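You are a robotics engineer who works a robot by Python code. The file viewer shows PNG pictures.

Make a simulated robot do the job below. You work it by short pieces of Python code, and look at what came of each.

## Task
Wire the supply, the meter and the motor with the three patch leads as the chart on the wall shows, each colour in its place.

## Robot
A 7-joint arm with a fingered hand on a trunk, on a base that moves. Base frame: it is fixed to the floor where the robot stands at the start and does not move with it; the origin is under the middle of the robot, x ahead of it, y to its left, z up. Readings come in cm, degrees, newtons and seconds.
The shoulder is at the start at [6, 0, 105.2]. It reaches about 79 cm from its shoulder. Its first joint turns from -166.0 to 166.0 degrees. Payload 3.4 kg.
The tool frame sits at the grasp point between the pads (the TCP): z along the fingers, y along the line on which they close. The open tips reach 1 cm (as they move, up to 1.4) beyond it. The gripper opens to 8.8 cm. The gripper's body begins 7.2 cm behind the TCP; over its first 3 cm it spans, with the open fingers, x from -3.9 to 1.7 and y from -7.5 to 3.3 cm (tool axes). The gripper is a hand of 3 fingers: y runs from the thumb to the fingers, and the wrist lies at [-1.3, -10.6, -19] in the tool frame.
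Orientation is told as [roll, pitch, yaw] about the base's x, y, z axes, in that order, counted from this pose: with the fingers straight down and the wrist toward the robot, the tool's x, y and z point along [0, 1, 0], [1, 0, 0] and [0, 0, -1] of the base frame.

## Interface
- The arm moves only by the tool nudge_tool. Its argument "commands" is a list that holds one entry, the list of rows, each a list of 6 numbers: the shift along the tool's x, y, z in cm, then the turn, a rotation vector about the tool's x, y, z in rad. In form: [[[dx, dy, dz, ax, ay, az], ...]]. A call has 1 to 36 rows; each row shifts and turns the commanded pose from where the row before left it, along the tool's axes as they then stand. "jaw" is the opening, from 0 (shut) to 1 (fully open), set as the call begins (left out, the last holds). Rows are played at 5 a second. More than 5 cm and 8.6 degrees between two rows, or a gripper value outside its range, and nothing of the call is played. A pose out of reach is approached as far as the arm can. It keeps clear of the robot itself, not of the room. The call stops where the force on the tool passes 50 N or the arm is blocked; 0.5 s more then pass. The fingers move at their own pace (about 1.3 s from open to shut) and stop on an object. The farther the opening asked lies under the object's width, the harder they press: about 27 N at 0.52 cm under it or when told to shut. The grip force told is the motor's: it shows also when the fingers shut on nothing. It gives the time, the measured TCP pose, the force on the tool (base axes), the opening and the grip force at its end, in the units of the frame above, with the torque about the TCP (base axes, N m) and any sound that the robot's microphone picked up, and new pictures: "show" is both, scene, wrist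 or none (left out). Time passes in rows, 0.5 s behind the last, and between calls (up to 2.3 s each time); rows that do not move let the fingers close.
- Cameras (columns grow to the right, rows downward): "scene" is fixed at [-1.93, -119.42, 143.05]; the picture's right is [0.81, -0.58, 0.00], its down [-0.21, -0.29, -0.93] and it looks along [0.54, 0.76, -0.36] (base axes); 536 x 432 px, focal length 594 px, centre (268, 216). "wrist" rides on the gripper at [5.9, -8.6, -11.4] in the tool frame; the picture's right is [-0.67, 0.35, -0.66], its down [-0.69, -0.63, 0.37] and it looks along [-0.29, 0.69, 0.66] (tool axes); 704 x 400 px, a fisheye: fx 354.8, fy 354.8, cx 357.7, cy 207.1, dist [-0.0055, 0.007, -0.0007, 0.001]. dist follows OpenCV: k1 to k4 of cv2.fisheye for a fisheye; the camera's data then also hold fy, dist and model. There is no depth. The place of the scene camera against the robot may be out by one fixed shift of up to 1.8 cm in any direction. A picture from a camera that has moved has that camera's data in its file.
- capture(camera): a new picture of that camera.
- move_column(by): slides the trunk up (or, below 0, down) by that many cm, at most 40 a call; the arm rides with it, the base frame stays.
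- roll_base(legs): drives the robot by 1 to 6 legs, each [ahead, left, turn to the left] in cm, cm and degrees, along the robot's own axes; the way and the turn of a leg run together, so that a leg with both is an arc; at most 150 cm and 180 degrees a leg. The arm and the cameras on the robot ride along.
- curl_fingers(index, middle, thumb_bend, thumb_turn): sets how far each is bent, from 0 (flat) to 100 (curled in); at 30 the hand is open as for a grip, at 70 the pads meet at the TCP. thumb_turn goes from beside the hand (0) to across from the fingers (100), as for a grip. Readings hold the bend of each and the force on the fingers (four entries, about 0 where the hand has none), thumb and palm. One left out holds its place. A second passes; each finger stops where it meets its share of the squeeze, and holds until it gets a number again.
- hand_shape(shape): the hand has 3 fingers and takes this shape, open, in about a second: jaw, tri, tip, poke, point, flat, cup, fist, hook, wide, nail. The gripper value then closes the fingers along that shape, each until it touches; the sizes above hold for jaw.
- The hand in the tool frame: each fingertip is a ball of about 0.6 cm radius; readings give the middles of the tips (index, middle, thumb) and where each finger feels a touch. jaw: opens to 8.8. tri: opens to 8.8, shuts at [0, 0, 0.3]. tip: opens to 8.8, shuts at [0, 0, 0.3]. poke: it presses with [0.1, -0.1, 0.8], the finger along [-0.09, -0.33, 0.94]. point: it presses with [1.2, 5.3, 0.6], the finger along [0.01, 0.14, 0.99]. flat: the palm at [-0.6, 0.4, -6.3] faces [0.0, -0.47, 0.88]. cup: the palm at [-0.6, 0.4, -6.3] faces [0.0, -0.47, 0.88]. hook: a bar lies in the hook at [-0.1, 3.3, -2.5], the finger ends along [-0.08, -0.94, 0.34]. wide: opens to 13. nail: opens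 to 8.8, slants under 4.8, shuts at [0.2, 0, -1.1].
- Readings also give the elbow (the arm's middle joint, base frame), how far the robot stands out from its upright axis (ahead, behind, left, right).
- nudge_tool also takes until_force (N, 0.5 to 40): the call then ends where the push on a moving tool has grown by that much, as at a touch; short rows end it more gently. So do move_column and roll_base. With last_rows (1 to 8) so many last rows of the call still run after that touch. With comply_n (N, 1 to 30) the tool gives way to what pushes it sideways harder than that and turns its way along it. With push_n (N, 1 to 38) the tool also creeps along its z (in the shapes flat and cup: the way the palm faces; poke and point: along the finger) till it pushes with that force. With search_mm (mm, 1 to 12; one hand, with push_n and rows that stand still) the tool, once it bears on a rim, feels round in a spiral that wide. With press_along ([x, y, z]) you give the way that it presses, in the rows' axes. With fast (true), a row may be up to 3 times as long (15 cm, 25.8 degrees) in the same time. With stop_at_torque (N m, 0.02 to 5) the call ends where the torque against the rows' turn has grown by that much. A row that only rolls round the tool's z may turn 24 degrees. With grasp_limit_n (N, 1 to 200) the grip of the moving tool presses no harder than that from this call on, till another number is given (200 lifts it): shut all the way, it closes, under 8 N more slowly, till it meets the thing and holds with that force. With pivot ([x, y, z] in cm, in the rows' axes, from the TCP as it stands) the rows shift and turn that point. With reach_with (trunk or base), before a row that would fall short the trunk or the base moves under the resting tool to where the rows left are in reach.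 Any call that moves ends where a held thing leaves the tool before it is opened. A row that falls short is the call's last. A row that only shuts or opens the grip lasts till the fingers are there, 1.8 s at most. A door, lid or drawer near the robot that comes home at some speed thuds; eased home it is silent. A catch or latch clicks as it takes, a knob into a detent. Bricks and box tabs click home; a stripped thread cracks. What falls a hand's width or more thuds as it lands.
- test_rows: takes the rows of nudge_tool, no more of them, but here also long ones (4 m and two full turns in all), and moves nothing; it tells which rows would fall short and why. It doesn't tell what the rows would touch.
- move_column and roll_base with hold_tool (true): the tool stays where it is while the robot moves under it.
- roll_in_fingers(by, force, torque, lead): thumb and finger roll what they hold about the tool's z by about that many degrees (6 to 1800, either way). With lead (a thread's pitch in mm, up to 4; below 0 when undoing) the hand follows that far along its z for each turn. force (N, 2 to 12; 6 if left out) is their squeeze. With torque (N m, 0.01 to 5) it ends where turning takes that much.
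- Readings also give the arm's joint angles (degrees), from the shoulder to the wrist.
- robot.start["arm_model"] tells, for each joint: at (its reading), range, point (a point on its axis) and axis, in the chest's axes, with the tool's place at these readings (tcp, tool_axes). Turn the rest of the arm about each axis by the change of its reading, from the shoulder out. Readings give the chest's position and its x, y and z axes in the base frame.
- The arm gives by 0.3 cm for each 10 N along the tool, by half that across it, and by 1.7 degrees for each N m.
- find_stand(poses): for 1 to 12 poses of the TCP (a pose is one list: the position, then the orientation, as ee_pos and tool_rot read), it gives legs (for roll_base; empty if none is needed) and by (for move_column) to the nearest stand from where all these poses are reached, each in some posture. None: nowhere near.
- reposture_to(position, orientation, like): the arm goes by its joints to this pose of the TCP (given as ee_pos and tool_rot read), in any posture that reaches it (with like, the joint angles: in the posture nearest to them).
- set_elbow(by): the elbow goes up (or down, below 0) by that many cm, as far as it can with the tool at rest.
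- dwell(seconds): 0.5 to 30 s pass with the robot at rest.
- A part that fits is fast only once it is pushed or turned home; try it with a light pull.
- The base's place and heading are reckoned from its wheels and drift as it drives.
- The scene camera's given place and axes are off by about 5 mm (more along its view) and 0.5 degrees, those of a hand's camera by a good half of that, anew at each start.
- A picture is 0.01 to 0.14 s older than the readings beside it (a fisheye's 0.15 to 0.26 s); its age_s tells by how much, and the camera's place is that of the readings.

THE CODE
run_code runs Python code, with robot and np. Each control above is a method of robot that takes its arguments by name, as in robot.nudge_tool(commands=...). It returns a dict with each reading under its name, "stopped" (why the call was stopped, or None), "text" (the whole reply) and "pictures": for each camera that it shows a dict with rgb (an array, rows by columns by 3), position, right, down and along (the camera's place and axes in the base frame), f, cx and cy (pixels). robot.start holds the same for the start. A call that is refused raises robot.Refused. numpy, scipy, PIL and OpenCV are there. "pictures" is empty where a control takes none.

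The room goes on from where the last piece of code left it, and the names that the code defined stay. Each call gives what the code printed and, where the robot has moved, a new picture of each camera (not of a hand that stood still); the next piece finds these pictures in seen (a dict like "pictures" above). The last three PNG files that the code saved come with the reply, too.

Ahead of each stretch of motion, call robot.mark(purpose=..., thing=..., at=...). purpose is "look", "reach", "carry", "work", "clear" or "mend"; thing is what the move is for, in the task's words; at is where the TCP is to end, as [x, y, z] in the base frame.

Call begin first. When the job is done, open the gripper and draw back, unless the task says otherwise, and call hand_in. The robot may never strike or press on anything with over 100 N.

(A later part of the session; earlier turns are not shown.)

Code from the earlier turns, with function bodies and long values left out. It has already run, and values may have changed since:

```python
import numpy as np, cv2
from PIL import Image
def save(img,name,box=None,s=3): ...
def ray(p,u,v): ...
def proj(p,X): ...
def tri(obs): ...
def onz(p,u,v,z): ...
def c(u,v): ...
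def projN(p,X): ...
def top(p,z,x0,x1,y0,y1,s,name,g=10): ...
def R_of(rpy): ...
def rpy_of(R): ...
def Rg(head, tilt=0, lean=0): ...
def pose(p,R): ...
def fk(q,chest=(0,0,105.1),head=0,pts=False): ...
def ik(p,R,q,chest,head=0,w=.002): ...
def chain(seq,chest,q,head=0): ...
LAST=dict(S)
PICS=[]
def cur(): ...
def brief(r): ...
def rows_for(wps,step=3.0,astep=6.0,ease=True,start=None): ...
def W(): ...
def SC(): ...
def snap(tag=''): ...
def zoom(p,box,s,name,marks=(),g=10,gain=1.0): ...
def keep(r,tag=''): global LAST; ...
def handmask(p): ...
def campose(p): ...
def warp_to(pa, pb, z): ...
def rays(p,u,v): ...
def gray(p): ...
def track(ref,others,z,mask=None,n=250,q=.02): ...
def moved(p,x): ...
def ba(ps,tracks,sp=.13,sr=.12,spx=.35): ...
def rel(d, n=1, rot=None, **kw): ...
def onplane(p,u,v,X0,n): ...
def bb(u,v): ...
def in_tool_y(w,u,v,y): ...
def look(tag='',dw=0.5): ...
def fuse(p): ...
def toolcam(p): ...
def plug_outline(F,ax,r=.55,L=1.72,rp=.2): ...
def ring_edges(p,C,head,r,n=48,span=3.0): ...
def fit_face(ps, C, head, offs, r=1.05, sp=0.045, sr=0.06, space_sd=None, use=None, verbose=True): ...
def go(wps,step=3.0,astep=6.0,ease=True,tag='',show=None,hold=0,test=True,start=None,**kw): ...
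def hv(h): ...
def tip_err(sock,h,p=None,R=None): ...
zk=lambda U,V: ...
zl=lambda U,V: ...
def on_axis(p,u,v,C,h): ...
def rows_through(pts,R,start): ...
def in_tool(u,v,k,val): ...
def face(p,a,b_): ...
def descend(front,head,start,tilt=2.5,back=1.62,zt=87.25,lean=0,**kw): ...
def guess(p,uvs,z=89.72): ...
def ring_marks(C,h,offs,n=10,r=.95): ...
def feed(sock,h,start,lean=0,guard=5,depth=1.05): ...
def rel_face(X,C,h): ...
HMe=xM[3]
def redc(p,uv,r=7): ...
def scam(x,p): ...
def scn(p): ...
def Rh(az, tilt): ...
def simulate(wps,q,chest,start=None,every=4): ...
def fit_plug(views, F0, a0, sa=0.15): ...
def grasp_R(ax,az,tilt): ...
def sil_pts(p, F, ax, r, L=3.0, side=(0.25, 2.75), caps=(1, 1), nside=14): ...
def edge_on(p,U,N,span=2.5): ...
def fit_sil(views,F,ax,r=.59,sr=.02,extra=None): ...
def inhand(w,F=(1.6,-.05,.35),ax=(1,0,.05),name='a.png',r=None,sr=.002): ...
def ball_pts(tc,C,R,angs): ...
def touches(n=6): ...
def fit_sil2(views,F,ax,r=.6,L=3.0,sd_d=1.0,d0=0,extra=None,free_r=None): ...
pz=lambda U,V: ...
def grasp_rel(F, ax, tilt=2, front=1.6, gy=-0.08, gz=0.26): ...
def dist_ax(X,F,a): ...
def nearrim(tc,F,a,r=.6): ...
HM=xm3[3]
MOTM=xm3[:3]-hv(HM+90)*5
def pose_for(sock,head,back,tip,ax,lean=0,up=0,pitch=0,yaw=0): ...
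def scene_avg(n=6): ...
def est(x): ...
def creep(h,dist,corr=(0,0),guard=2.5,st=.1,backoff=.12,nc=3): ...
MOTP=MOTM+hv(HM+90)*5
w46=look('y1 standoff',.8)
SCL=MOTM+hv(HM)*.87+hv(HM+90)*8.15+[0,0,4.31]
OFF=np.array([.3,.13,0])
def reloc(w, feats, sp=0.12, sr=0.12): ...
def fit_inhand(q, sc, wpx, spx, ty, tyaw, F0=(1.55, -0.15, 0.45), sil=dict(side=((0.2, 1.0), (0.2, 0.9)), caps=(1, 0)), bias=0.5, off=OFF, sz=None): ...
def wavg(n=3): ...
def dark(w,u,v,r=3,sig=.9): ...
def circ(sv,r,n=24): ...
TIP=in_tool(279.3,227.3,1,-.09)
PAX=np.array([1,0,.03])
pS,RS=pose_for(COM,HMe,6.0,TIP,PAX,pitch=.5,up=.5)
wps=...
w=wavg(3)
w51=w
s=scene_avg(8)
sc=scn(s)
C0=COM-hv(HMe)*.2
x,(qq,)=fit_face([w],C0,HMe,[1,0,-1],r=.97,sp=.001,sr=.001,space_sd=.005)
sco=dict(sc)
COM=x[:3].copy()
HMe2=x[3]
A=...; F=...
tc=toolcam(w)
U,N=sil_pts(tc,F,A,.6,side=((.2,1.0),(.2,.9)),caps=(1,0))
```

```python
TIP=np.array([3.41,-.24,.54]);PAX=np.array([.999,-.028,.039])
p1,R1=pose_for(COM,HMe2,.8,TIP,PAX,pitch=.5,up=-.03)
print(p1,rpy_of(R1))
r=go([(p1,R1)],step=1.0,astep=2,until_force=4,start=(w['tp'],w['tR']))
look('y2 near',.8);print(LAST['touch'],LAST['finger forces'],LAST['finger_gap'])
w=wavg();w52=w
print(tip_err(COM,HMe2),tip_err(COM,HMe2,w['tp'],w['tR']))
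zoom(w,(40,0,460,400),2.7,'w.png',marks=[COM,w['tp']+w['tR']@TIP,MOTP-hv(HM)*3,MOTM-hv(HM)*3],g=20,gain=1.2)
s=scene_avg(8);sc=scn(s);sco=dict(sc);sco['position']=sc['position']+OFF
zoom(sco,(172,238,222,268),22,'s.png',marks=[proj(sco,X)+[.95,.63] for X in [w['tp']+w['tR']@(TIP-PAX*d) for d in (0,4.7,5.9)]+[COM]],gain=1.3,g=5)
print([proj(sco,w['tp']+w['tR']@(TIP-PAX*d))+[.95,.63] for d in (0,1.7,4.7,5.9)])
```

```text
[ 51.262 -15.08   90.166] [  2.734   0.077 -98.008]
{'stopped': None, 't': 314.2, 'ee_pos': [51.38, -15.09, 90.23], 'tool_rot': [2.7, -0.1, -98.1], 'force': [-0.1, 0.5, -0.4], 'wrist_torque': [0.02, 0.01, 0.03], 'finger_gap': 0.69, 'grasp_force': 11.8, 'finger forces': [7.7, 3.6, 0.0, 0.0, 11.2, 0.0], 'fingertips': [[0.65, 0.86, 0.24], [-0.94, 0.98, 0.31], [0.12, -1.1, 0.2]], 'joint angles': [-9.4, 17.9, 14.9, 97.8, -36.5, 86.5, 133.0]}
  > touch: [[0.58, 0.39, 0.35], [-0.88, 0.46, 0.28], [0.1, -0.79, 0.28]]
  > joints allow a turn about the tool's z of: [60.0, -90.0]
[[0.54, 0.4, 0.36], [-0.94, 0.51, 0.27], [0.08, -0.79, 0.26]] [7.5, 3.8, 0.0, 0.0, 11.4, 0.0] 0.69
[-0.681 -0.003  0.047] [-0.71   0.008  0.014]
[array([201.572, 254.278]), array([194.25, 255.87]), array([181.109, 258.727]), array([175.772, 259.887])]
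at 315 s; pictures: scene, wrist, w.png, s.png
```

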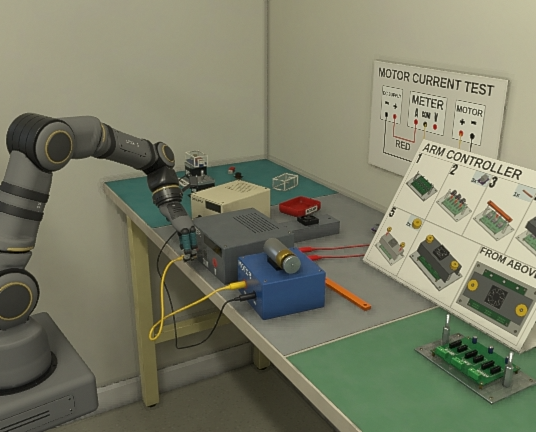

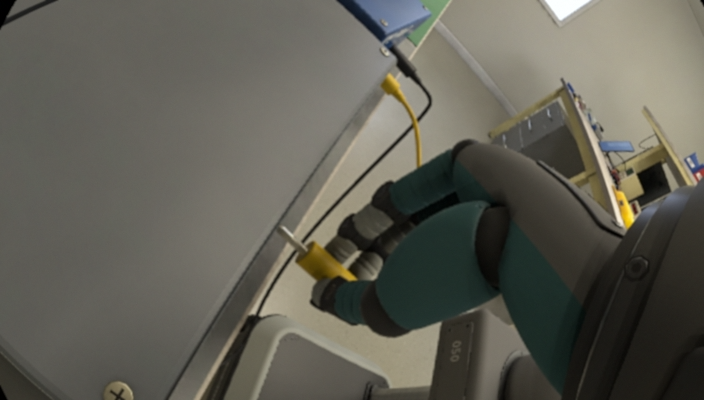

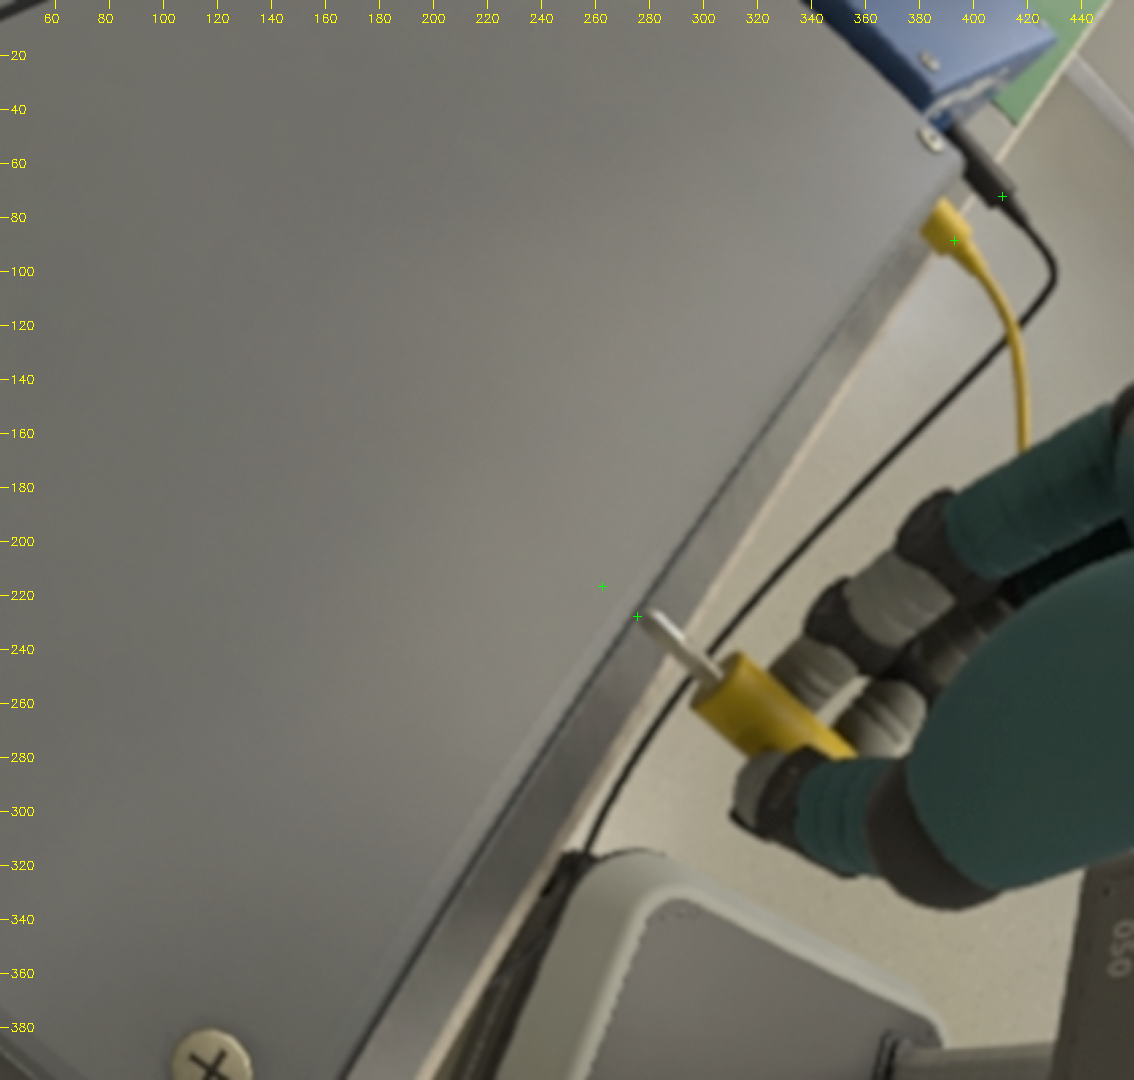

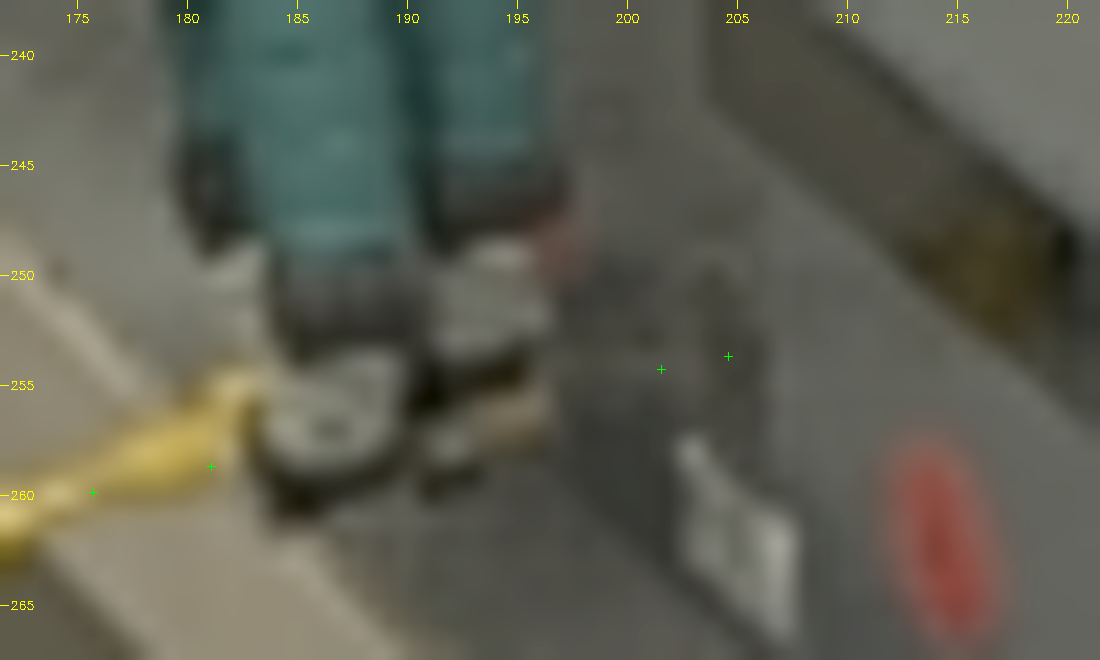

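```python
ps=[robot.capture(camera='scene')['pictures']['scene']['rgb'].astype(float) for i in range(30)];S=np.mean(ps,0)
print(np.arange(195,209));print(S[248:260,195:209].mean(2).round().astype(int))
print((S[248:260,195:209,0]-S[248:260,195:209,2]).round().astype(int))
Y=S[253:265,173:185,0]-S[253:265,173:185,2];print(Y.round().astype(int))
Yb=np.clip(Y-28,0,None);print([(u,round(float(253+Yb[:,i]@np.arange(12)/Yb[:,i].sum()),2)) for i,u in enumerate(range(173,185))])
q_=dict(sco);q_['rgb']=np.clip((S-30)*4,0,255).astype('u1');zoom(q_,(188,244,212,264),40,'s.png',g=2)
zoom(w,(95,370,145,400),14,'a.png');zoom(w,(370,10,420,100),10,'b.png')
```

```text
[195 196 197 198 199 200 201 202 203 204 205 206 207 208]
[[ 36  44  57  61  59  57  55  56  54  53  55  64  70  70]
 [ 95  63  54  53  48  51  53  55  61  62  64  63  71  71]
 [ 77  59  49  46  39  42  44  54  55  47  62  60  66  64]
 [ 77  68  41  38  39  40  47  50  47  45  49  59  66  62]
 [ 82  82  45  40  44  43  46  52  53  44  48  59  65  63]
 [ 49  51  45  41  44  45  40  52  53  40  41  47  66  66]
 [ 21  49  53  48  50  55  56  57  58  44  42  44  69  69]
 [ 33  63  47  43  44  47  46  51  56  46  40  49  73  72]
 [ 80  79  47  39  42  42  38  44  50  43  47  46  68  69]
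 [ 65  54  46  34  34  36  37  41  53  49  45  48  70  68]
 [ 44  37  40  35  35  37  37  51 102  58  50  50  65  66]
 [ 47  46  39  36  36  36  35  40  80  84  52  50  60  63]]
[[13 20 21 15 10  8  8  8  8  8  8  7  7  7]
 [16 22 22 15  9  7  7  8  8  8  8  7  6  6]
 [15 18 16 11  7  6  7  8  8  9  8  7  6  6]
 [12 12 10  7  6  6  7  8  9  9  8  7  6  5]
 [10  9  8  7  7  7  8  8  9  9  8  7  6  5]
 [ 9  9  8  8  8  8  8  9  9  9  9  7  6  6]
 [11 10  9  8  9  8  8  8  8  9  8  8  7  6]
 [19 15 10  7  7  7  6  7  7  8  8  8  7  6]
 [27 19 10  6  5  5  5  5  7  8  8  8  7  6]
 [26 18  9  5  4  4  4  5  7  8  8  7  6  6]
 [16 11  6  4  3  3  4  6  8  8  7  7  6  6]
 [ 8  6  5  3  3  3  3  5  8  9  8  7  6  6]]
[[ 29  30  30  27  22  17  14  14  18  22  22  16]
 [ 29  30  30  29  26  22  18  21  31  40  37  24]
 [ 29  29  29  30  30  29  30  38  55  65  54  33]
 [ 29  29  30  32  38  45  54  67  81  80  57  32]
 [ 29  31  34  42  57  75  88  98  97  77  46  26]
 [ 37  43  50  63  82 101 111 109  92  62  33  18]
 [ 57  66  72  79  89  98  99  90  70  45  24  14]
 [ 82  82  78  72  69  69  66  58  46  33  21  14]
 [ 86  72  59  50  45  42  40  37  34  29  23  18]
 [ 63  47  39  35  33  32  32  31  31  30  27  24]
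 [ 37  30  29  30  30  31  31  31  31  31  30  28]
 [ 23  22  24  28  30  31  31  31  32  32  31  30]]
[(173, 260.41), (174, 259.88), (175, 259.48), (176, 259.14), (177, 258.81), (178, 258.58), (179, 258.38), (180, 258.06), (181, 257.58), (182, 256.89), (183, 256.28), (184, 257.55)]
at 315 s; pictures: s.png, a.png, b.png
```

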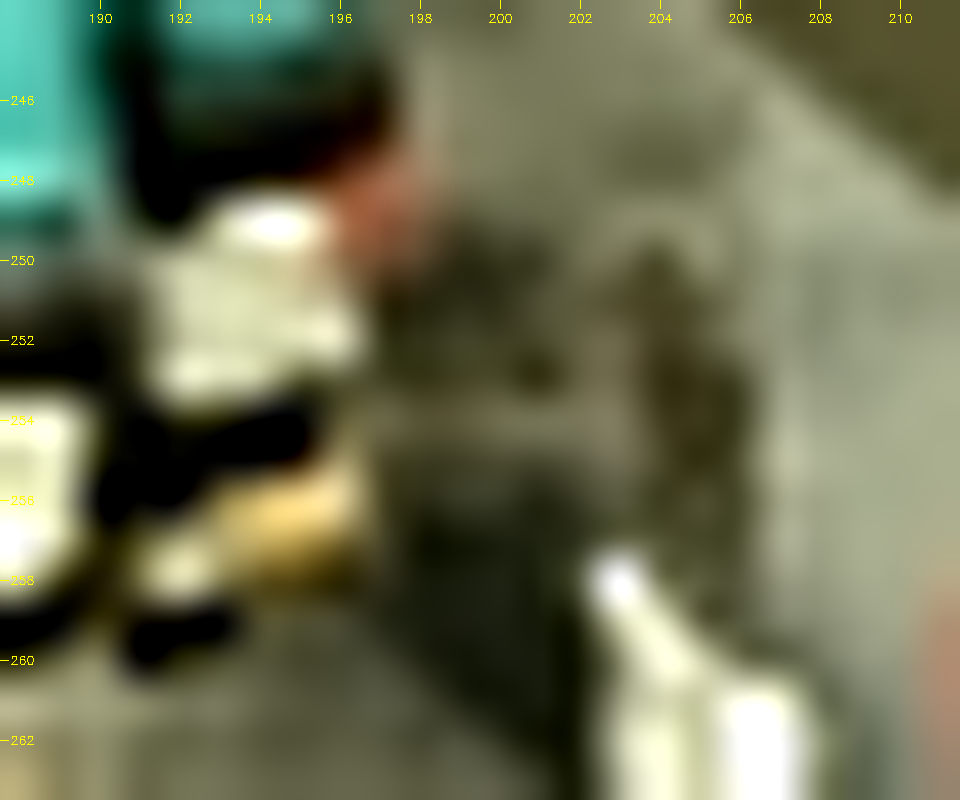

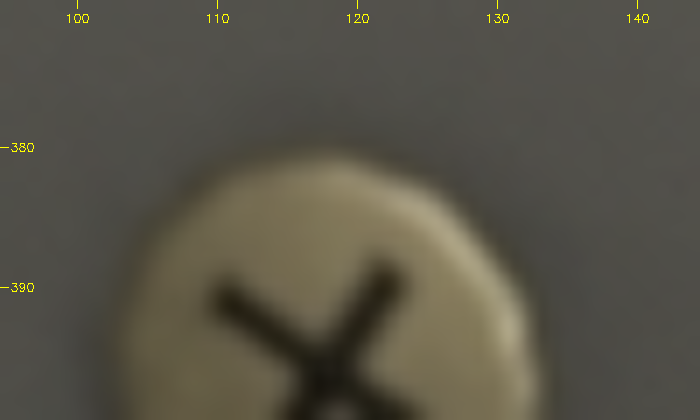

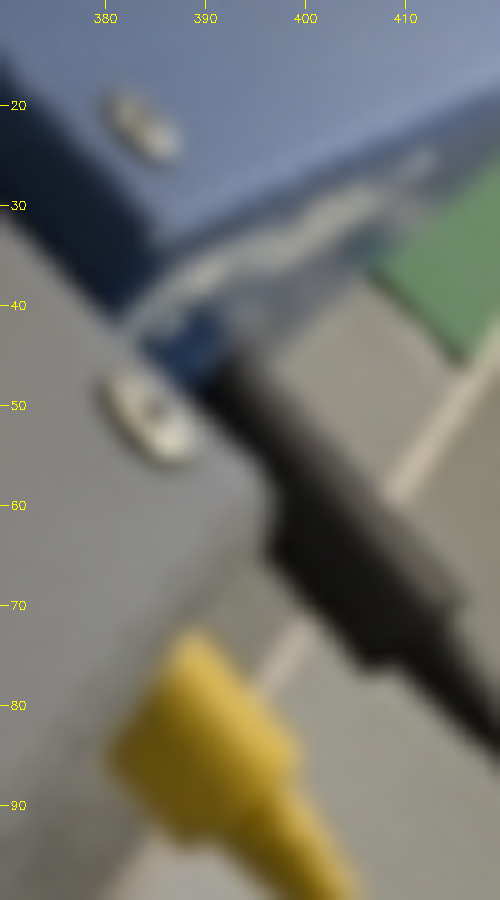

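```python
for z in (94.3,94.4,94.5): print(z,rel_face(onz(w,117.8,396,z),COM,HMe2),rel_face(onz(w,384.8,50.7,z),COM,HMe2))
MSL=COM+hv(HMe2)*.88+hv(HMe2+90)*8.4+[0,0,4.6];MSR=COM+hv(HMe2)*.88-hv(HMe2+90)*8.4+[0,0,4.6]
WP=[(i,p) for i,p in enumerate(PICS) if p['cam']=='wrist'];cand=[];last=None
for i,p in WP:
    if last is not None and np.linalg.norm(p['tp']-last)<.3: 
        if cand and cand[-1][2]: cand[-1]=(i,p,True)
        continue
    last=p['tp'];ins=lambda X:(lambda u:0<u[0]<704 and 0<u[1]<400 and (X-p['position'])@p['along']>0)(proj(p,X))
    ok=(ins(MSL) or ins(MSR)) and ins(COM) and (COM-p['position'])@hv(HMe2)>1
    cand.append((i,p,ok))
cand=[(i,p) for i,p,ok in cand if ok];print([(i,p['tag'],rel_face(p['position'],COM,HMe2).round(0)) for i,p in cand])
ims=[]
for i,p in cand[:12]:
    im=p['rgb'].copy();cv2.putText(im,str(i),(5,25),0,.9,(0,255,0),2);ims.append(cv2.resize(im,(470,267)))
while len(ims)%3: ims.append(ims[0]*0)
Image.fromarray(np.vstack([np.hstack(ims[k:k+3]) for k in range(0,len(ims),3)])).save('a.png')
```

```text
94.3 [0.92  8.666 4.481] [ 0.938 -9.958  4.481]
94.4 [0.932 8.657 4.581] [ 0.941 -9.717  4.581]
94.5 [0.933 8.647 4.681] [ 0.945 -9.485  4.681]
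[(1, 'start', array([-27.,  39.,  41.])), (18, 'c1', array([-3., 38., 18.])), (32, 'c2', array([-6.,  6., 17.])), (105, '', array([-4.,  8., 13.]))]
at 315 s; pictures: a.png
```

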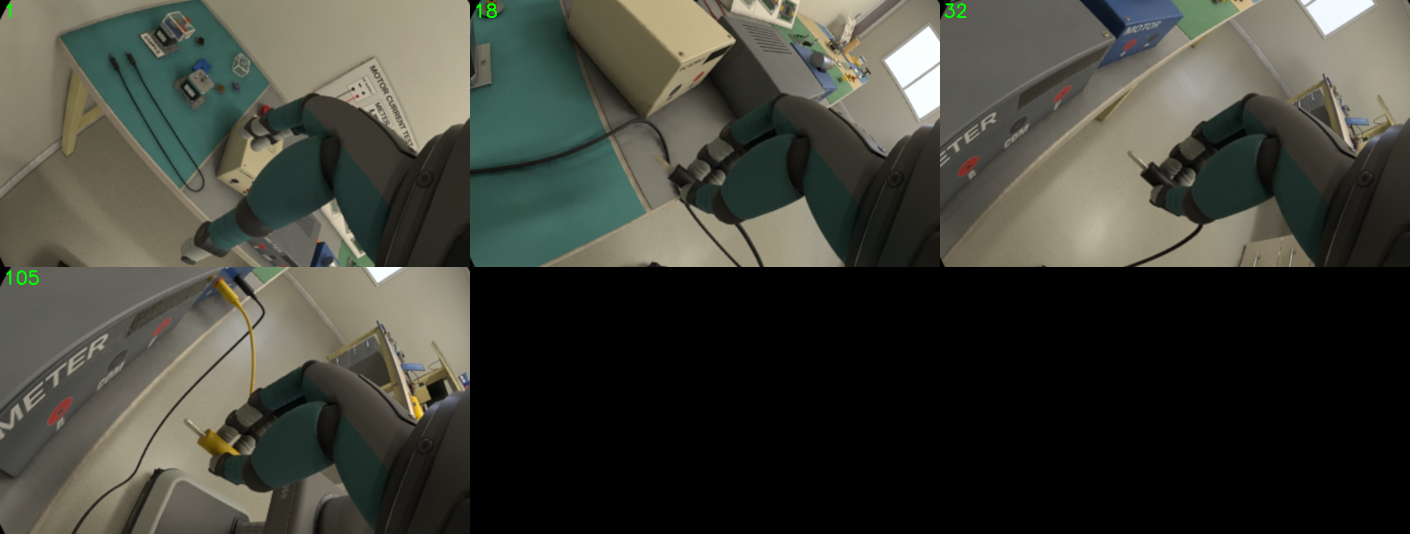

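```python
q46=reloc(fuse(w46),[(MOTP,(174.6,137.4),.4),(SCL,(120.9,90.6),.6)])
a=dark(q46,11,257,3);print(a)
p32=fuse(PICS[32]);x32,_=fit_face([p32],COM-OFF,HMe2,[1,-1],r=.97,sp=.001,sr=.001,space_sd=.005)
zoom(q46,(0,235,60,400),6,'a.png',marks=[a]+ring_marks(COM,HMe2,[-1]))
zoom(p32,(215,30,285,90),12,'b.png')
X,e=tri([(q46,*a),(w,384.8,50.7)]);print(rel_face(X,COM,HMe2),e)
for z in (94.7,94.85,95.0): print(z,rel_face(onz(q46,*a,z),COM,HMe2))
print(proj(w,SCL),proj(w51,MOTP),proj(w51,MOTP-hv(HM)*3),proj(w,MOTP-hv(HM)*3))
```

```text
shift [ 0.118 -0.05  -0.045] turn [-0.086  0.001  0.03 ] res [ 0.217 -1.213 -0.318  1.127]
[ 10.1 257.7]
C [ 55.392 -15.596  89.715] head -6.38 r 1.008 space 5.000 sd [0.011 0.014 0.037 0.05  0.007 0.005] rms px 0.55
[ 1.027 -8.6    5.081] [0.06, 0.06]
94.7 [ 1.161 -8.625  4.881]
94.85 [ 1.099 -8.612  5.031]
95.0 [ 1.048 -8.608  5.181]
[382.082  20.37 ] [324.087  21.227] [349.266  48.37 ] [392.974  88.418]
at 315 s; pictures: a.png, b.png
```

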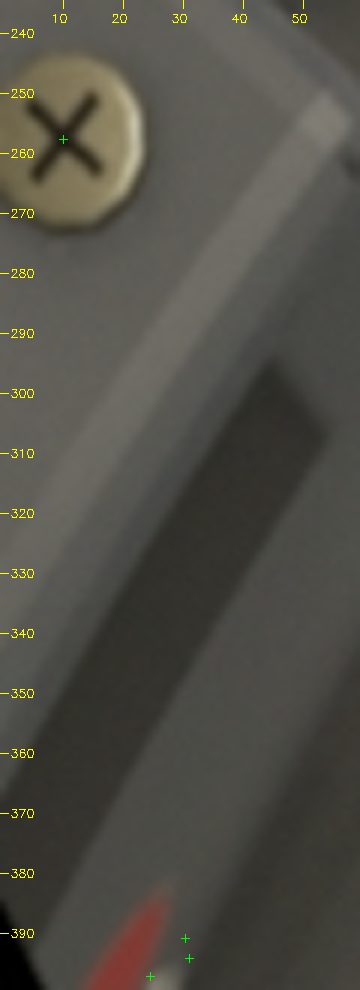

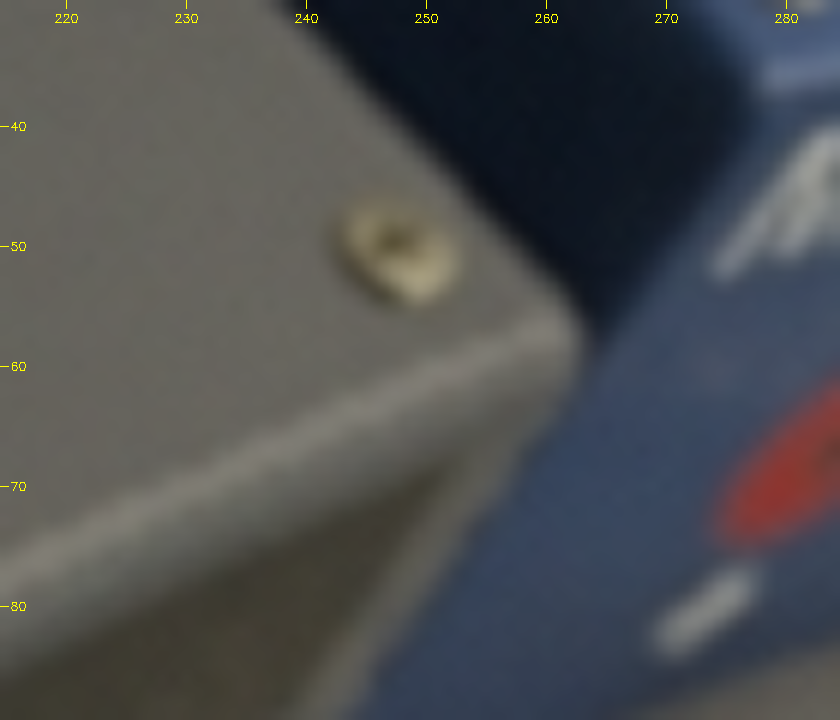

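```python
o,d=ray(p32,247.6,49.7);C32=x32[:3];h32=x32[3]
t=(-8.61-(o-C32)@hv(h32+90))/(d@hv(h32+90));print('screw from picture 32',rel_face(o+d*t,C32,h32))
o,d=ray(w,384.8,50.7);t=(-8.61-(o-COM)@hv(HMe2+90))/(d@hv(HMe2+90));print('screw now',rel_face(o+d*t,COM,HMe2))
zoom(w,(265,215,375,305),9,'b.png',marks=[w['tp']+w['tR']@TIP],gain=1.2)
F,A=fit_inhand(w,sc,{1.7:(277.5,227.0)},{1.5:(200.8,254.4),-3.5:(179,258.38),0.:(194.6,255.7)},-.16,-.03,F0=(1.72,-.18,.5))
print(rel_face(w['tp']+w['tR']@(F+A*1.7),COM,HMe2),rel_face(w['tR']@A,0,HMe2))
```

```text
screw from picture 32 [ 0.901 -8.61   5.095]
screw now [ 0.969 -8.61   5.051]
front [ 1.783 -0.127  0.532] axis [ 0.998 -0.009  0.063] tip [ 3.479 -0.142  0.639] bias [0.463 0.345 0.063] 
sd [0.021 0.036 0.049 0.017 0.015 0.133 0.348 0.244] 
res [-0.1 -4.4 -1.4 -0.3 -0.1 -0.7  0.3 -0.9 -0.5  1.2  0.9  1.1  0.3]
[-0.639 -0.092 -0.082] [ 1.    -0.021 -0.014]
at 315 s; pictures: b.png
```

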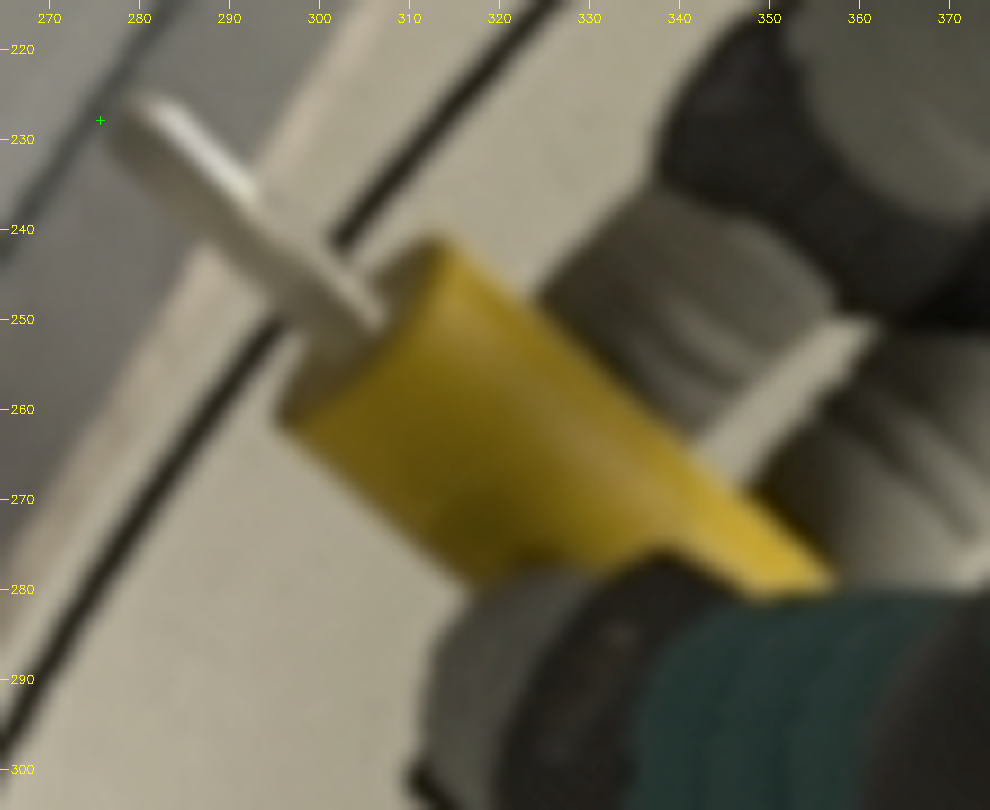

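```python
def solve_off(w,sco,tpx,sock,h,hole_px,pts):
    # pts: scene pixels of the pin's axis near its tip
    o,d=ray(w,*tpx);o=rel_face(o,sock,h);d=rel_face(d,0,h);B=np.stack([hv(h),hv(h+90),[0,0,1]],1)
    J=np.stack([proj(sco,sock+B[:,k]*.5)-proj(sco,sock-B[:,k]*.5) for k in range(3)],1);sl=J[1,0]/J[0,0]
    dv=np.mean([(v-hole_px[1])-sl*(u-hole_px[0]) for u,v in pts]);g=J[1]-sl*J[0]
    t=(dv-g[1:]@o[1:])/(g[1:]@d[1:]);X=o+d*t
    print('dv %.2f px'%dv,'px per cm',g[1:],'tip',X,'in tool',w['tR'].T@(sock+B@X-w['tp']));return X
sco=dict(sc);sco['position']=sc['position']+OFF
X=solve_off(w,sco,(277.8,226.7),COM-[0,0,.04],HMe2,(204.7,253.8),[(200.8,254.4),(195,255.65)])
corr=(-float(X[1]),-float(X[2]));print(corr)
assert max(map(abs,corr))<.15
robot.mark(purpose='work',thing='yellow plug into meter COM',at=[53.9,-15.4,90.2])
r=creep(HMe2,1.9,corr)
look('y2 in',.5);print(LAST['touch'],LAST['finger forces'],LAST['finger_gap'],LAST['mean force'])
w=wavg(2);print(tip_err(COM,HMe2),tip_err(COM,HMe2,w['tp'],w['tR']))
zoom(w,(245,195,395,305),7,'a.png',gain=1.0)
s=scene_avg(10);sc=scn(s)
zoom(sc,(172,238,222,268),22,'s.png',marks=[(204.7,253.8)],gain=1.5,g=5)
```

```text
dv -0.19 px px per cm [-2.051 -4.254] tip [-0.752 -0.087  0.087] in tool [ 3.373 -0.143  0.505]
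(0.08717460038046632, -0.08691078448488021)
{'stopped': None, 't': 318.0, 'ee_pos': [52.07, -15.03, 90.3], 'tool_rot': [3.0, -0.1, -98.0], 'force': [-0.1, -0.3, 0.4], 'wrist_torque': [0.0, -0.04, 0.01], 'finger_gap': 0.69, 'grasp_force': 11.9, 'finger forces': [7.4, 4.1, 0.1, 0.0, 11.1, 0.1], 'fingertips': [[0.65, 0.86, 0.24], [-0.94, 0.98, 0.31], [-0.03, -1.12, 0.2]], 'joint angles': [-9.4, 19.2, 14.6, 96.0, -36.8, 86.8, 132.5]}
  > touch: [[0.62, 0.41, 0.42], [-0.96, 0.52, 0.26], [0.04, -0.8, 0.3]]
  > joints allow a turn about the tool's z of: [60.0, -90.0]
  > a touch in row 10; it went on from row 20
moved [0.679 0.137 0.06 ]
[[0.6, 0.36, 0.36], [-0.92, 0.49, 0.33], [-0.02, -0.84, 0.3]] [7.3, 4.1, 0.0, 0.1, 11.3, 0.0] 0.69 [-0.08, 0.22, -0.33]
[-0.047  0.094 -0.103] [-0.054  0.104 -0.104]
at 318 s; pictures: scene, wrist, a.png, s.png
```

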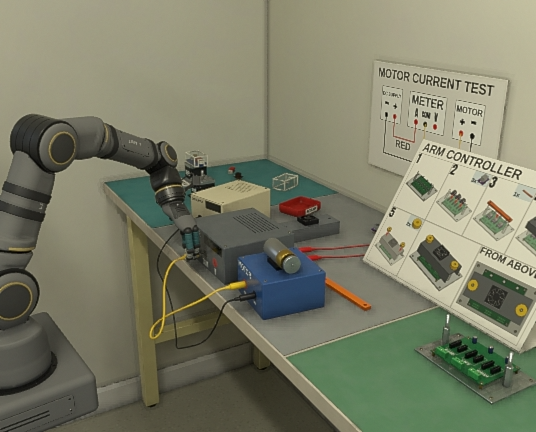

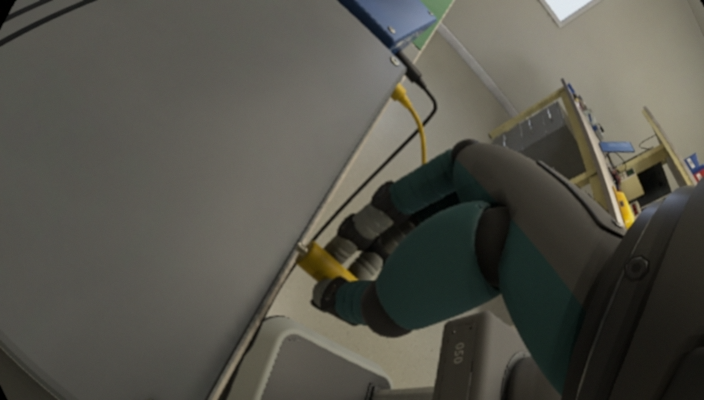

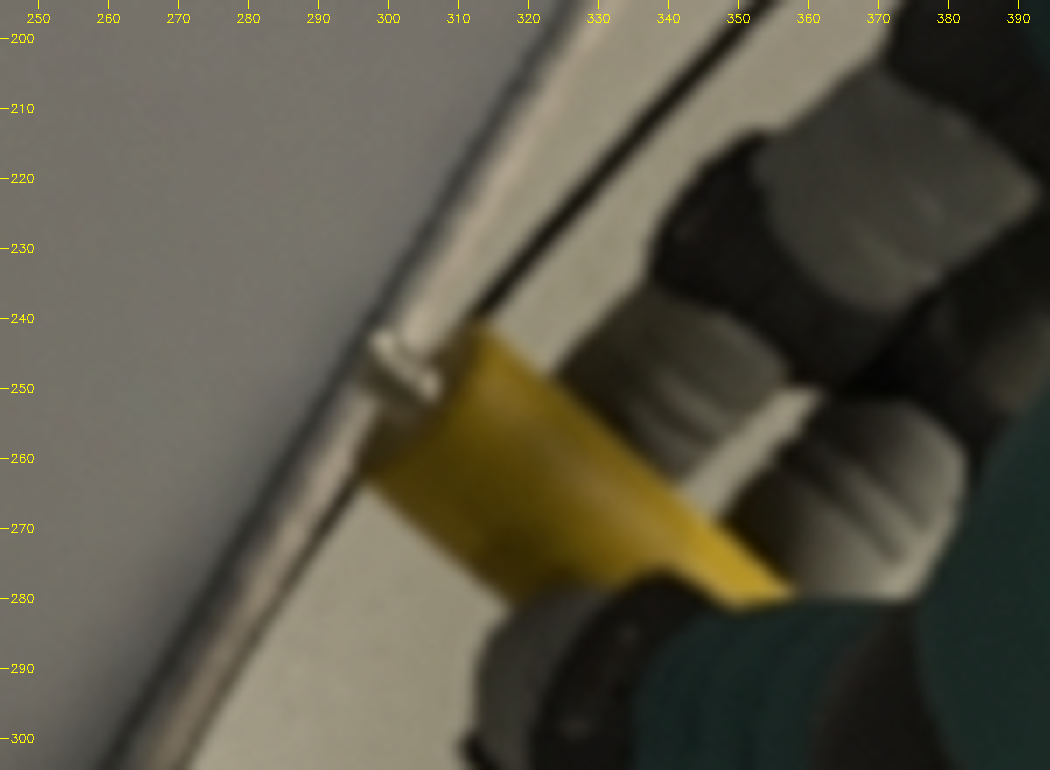

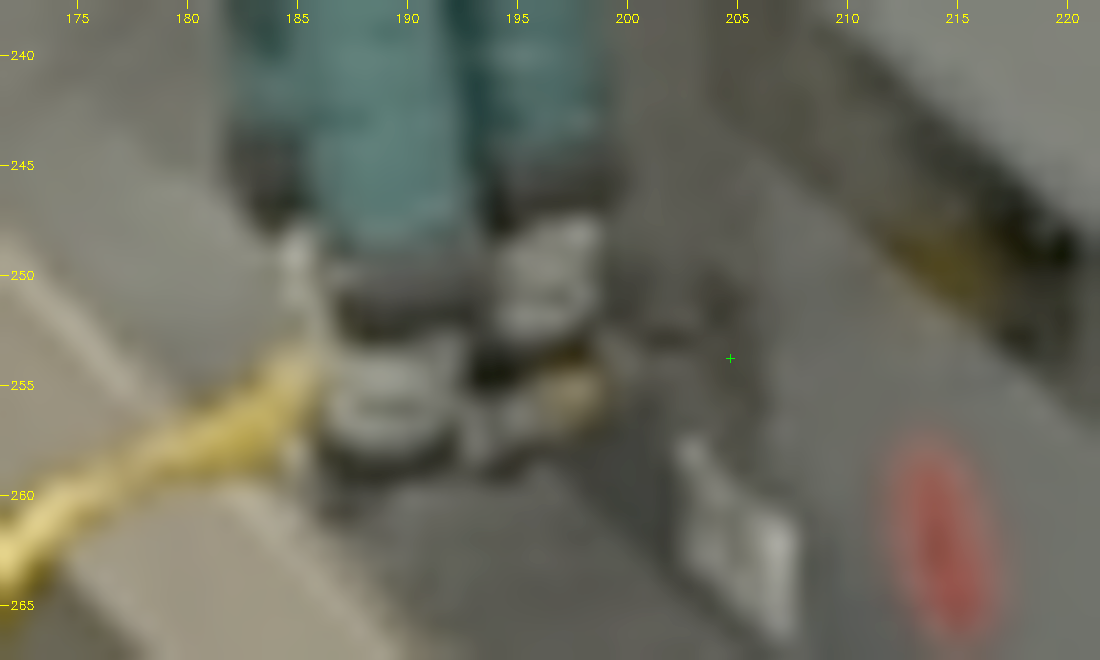

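```python
w53=w
S0=S
ps=[robot.capture(camera='scene')['pictures']['scene']['rgb'].astype(float) for i in range(30)];S=np.mean(ps,0)
print(np.arange(195,209));print(S[248:260,195:209].mean(2).round().astype(int))
print((S[248:260,193:209,0]-S[248:260,193:209,2]).round().astype(int))
Y=S[251:265,175:188,0]-S[251:265,175:188,2]
Yb=np.clip(Y-28,0,None);print([(u,round(float(251+Yb[:,i]@np.arange(14)/Yb[:,i].sum()),2),round(253.8+(204.7-u)*.2174,2)) for i,u in enumerate(range(175,188))])
q_=dict(sco);q_['rgb']=np.clip((S-20)*3,0,255).astype('u1');zoom(q_,(188,244,212,264),40,'s.png',g=2)
# the same measure on the seated yellow plug in the motor
Y=S[279:293,222:244,0]-S[279:293,222:244,2];Yb=np.clip(Y-28,0,None);print([(u,round(float(279+Yb[:,i]@np.arange(14)/Yb[:,i].sum()),2),round(283.5+(244.2-u)*.183,2)) for i,u in enumerate(range(222,244))])
Rr=S[254:271,209:220,0]-S[254:271,209:220,1];Rr=np.clip(Rr-12,0,None);print('V ring',209+Rr.sum(0)@np.arange(11)/Rr.sum(),254+Rr.sum(1)@np.arange(17)/Rr.sum())
zoom(w,(375,15,425,105),10,'b.png')
```

```text
[195 196 197 198 199 200 201 202 203 204 205 206 207 208]
[[33 66 83 97 56 52 53 55 52 51 50 57 65 67]
 [80 88 87 80 46 45 48 52 49 51 54 55 64 68]
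 [77 92 90 71 38 36 39 47 44 38 49 54 62 64]
 [71 74 65 76 38 31 38 46 40 32 35 48 58 61]
 [86 88 79 49 35 31 40 45 45 30 36 50 55 62]
 [46 45 32 24 50 47 32 28 35 39 37 45 59 63]
 [16 22 24 29 46 60 49 52 47 39 37 46 66 66]
 [28 54 71 77 50 48 44 47 50 42 37 42 65 69]
 [72 68 69 61 40 38 34 45 51 48 44 41 60 66]
 [68 59 53 34 29 33 35 44 53 52 42 49 68 66]
 [31 30 32 30 31 34 35 49 89 54 45 49 62 65]
 [29 51 41 33 33 34 33 37 71 75 49 49 58 62]]
[[-1  4  6  8  9  9  8  8  8  8  8  8  8  7  7  7]
 [ 3  6  8 10 10  9  8  7  7  7  8  8  8  8  7  7]
 [ 5  7  9 10 10  8  7  6  6  7  8  8  8  7  6  6]
 [ 5  7  9  9  9  8  6  6  7  8  8  8  8  7  6  6]
 [ 5  6  8  8  8  8  7  6  7  8  9  8  8  7  6  6]
 [ 5  5  6  8 11 11 10  8  8  8  8  8  8  7  6  6]
 [ 5  5  7 13 20 21 16 10  8  8  8  8  8  8  7  6]
 [ 6  6  9 18 30 30 20 11  7  7  8  8  8  8  7  6]
 [ 7  7 10 18 28 28 17  9  6  7  8  8  8  8  7  6]
 [ 8  8  9 13 17 16 10  6  4  6  8  8  8  7  6  7]
 [ 7  7  7  8  8  7  5  3  4  6  8  8  8  6  6  6]
 [ 7  7  6  6  5  4  3  3  3  5  8  8  8  6  6  6]]
code138:7: RuntimeWarning: invalid value encountered in scalar divide
  Yb=np.clip(Y-28,0,None);print([(u,round(float(251+Yb[:,i]@np.arange(14)/Yb[:,i].sum()),2),round(253.8+(204.7-u)*.2174,2)) for i,u in enumerate(range(175,188))])
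[(175, 260.25, 260.26), (176, 259.8, 260.04), (177, 259.37, 259.82), (178, 258.92, 259.6), (179, 258.54, 259.39), (180, 258.25, 259.17), (181, 258.02, 258.95), (182, 257.67, 258.73), (183, 257.2, 258.52), (184, 256.52, 258.3), (185, 255.69, 258.08), (186, 255.05, 257.87), (187, nan, 257.65)]
[(222, 288.18, 287.56), (223, 287.88, 287.38), (224, 287.59, 287.2), (225, 287.28, 287.01), (226, 287.07, 286.83), (227, 286.87, 286.65), (228, 286.55, 286.46), (229, 286.15, 286.28), (230, 285.85, 286.1), (231, 285.7, 285.92), (232, 285.6, 285.73), (233, 285.45, 285.55), (234, 285.26, 285.37), (235, 285.06, 285.18), (236, 284.85, 285.0), (237, 284.67, 284.82), (238, 284.53, 284.63), (239, 284.37, 284.45), (240, 284.17, 284.27), (241, 283.96, 284.09), (242, 283.75, 283.9), (243, 283.5, 283.72)]
V ring 214.39929129419343 262.27907975624817
at 318 s; pictures: s.png, b.png
```

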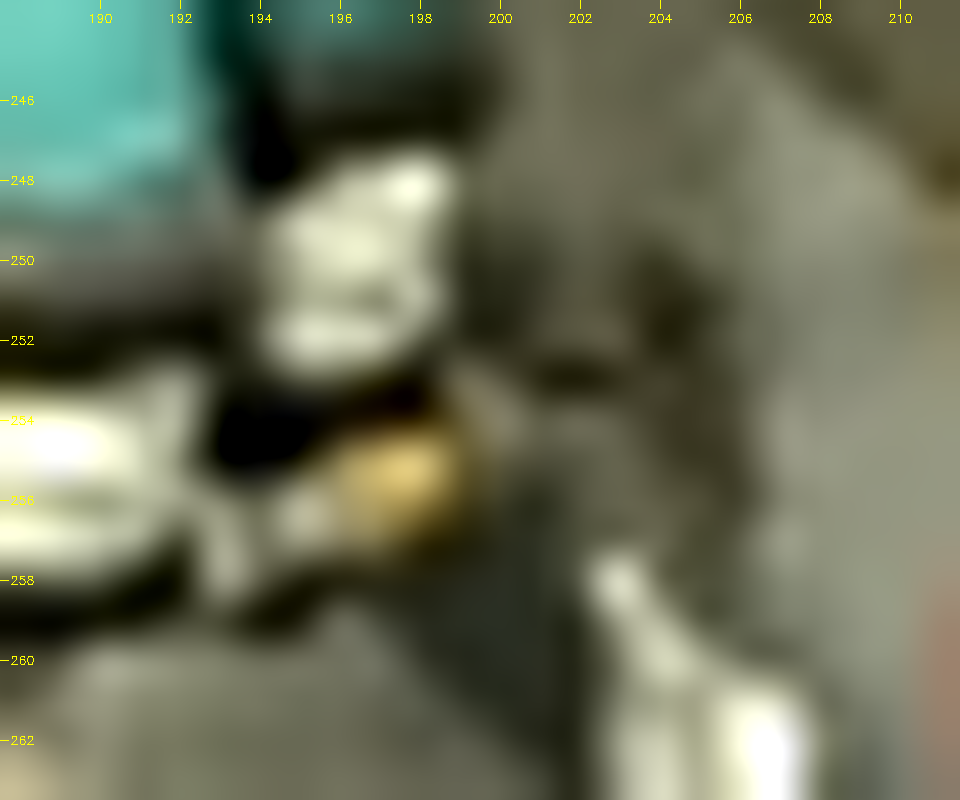

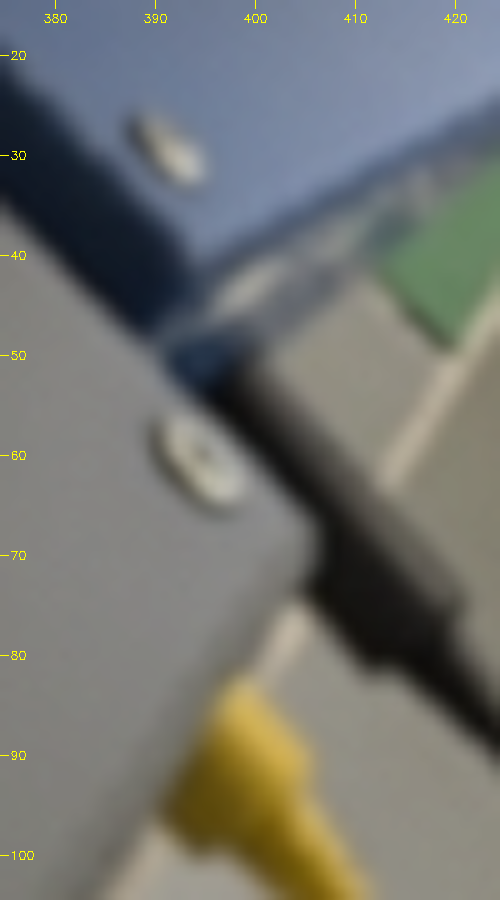

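```python
COMb=COM-[0,0,.04]
MSR=COMb+hv(HMe2)*.96-hv(HMe2+90)*8.61+[0,0,5.09];MSL=COMb+hv(HMe2)*.93+hv(HMe2+90)*8.61+[0,0,5.09]
q52=reloc(w52,[(MSR,(384.8,50.7),.5),(MSL,(117.8,396.),.8)])
Xm=onz(q52,383.6,22.1,94.05)
q53=reloc(w53,[(MSR,(394.6,60.1),.5),(Xm,(391.2,29.5),.5)],sp=.07,sr=.08)
for q_ in (w53,q53):
    X=solve_off(q_,sco,(277.8,226.7),COMb,HMe2,(204.7,253.8),[(202,253.5),(197.5,254.55)])
print(rel_face(q53['tp'],q52['tp'],HMe2))
zoom(w53,(280,225,330,275),16,'a.png',marks=[proj(toolcam(w53),np.array([3.39,-.25,.36])-np.array([1,-.02,.03])*d) for d in (1.2,1.45,1.7)])
```

```text
shift [-0.024 -0.022 -0.009] turn [ 0.005 -0.002  0.041] res [-0.18  -0.148  0.149  0.055]
shift [ 0.002 -0.046  0.106] turn [-0.024 -0.008 -0.01 ] res [-0.002 -0.45   0.516 -0.012]
dv -0.81 px px per cm [-2.051 -4.254] tip [-0.067  0.12   0.132] in tool [ 3.406 -0.255  0.344]
dv -0.81 px px per cm [-2.051 -4.254] tip [-0.071  0.03   0.175] in tool [ 3.393 -0.211  0.407]
[ 0.685  0.069 -0.003]
at 318 s; pictures: a.png
```

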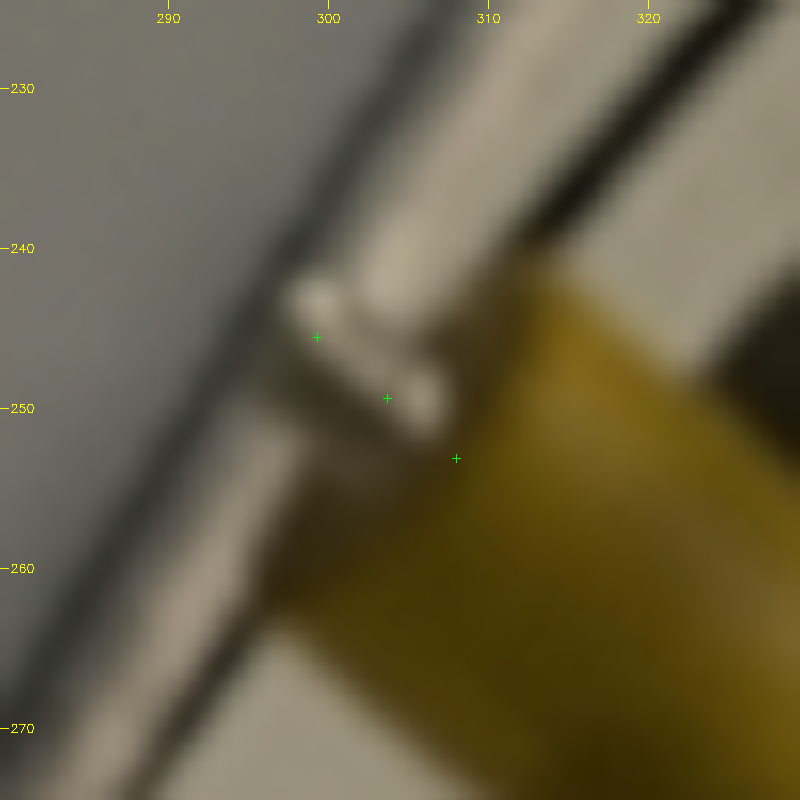

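```python
def creep2(h,dist,corr,guard=2.5,st=.1,backoff=.12,pre=.05):
    p,R=cur();n=int(round(dist/st));T=lambda d:[float(v) for v in R.T@d]+[0.]*3
    rows=[T(hv(h+90)*corr[0]+np.array([0,0,corr[1]])-hv(h)*pre),T(hv(h)*pre)]+[T(hv(h)*dist/n)]*n+[T(-hv(h)*backoff)]
    r=keep(robot.nudge_tool(commands=[rows],until_force=guard,last_rows=1));brief(r);print('moved',rel_face(cur()[0],p,h));return r
r=creep2(HMe2,1.2,(-.06,-.18))
look('y2 in',.5);print(LAST['touch'],LAST['finger forces'],LAST['finger_gap'],LAST['mean force'])
w=wavg(2);print(tip_err(COM,HMe2),tip_err(COM,HMe2,w['tp'],w['tR']))
zoom(w,(245,195,395,305),7,'a.png',gain=1.0)
s=scene_avg(10);sc=scn(s)
zoom(sc,(172,238,222,268),22,'s.png',marks=[(204.7,253.8)],gain=1.5,g=5)
```

```text
{'stopped': None, 't': 320.9, 'ee_pos': [52.08, -15.02, 89.93], 'tool_rot': [2.8, -0.1, -98.0], 'force': [-1.0, -0.1, -0.3], 'wrist_torque': [-0.01, -0.02, 0.01], 'finger_gap': 0.68, 'grasp_force': 12.4, 'finger forces': [8.0, 4.3, 0.0, 0.0, 11.6, 0.0], 'fingertips': [[0.65, 0.86, 0.24], [-0.89, 0.9, 0.36], [-0.03, -1.12, 0.2]], 'joint angles': [-9.6, 19.6, 14.5, 96.0, -36.9, 86.5, 132.8]}
  > touch: [[0.58, 0.49, 0.37], [-0.97, 0.6, 0.45], [-0.02, -0.69, 0.27]]
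  > joints allow a turn about the tool's z of: [90.0, -90.0]
  > a touch in row 7; it went on from row 15
moved [ 0.054  0.056 -0.16 ]
[[0.62, 0.52, 0.34], [-0.91, 0.63, 0.38], [0.05, -0.74, 0.26]] [8.0, 4.5, 0.0, 0.1, 11.7, 0.0] 0.68 [-0.26, -0.07, -0.06]
[ 0.005  0.17  -0.273] [ 0.03   0.214 -0.307]
at 321 s; pictures: scene, wrist, a.png, s.png
```

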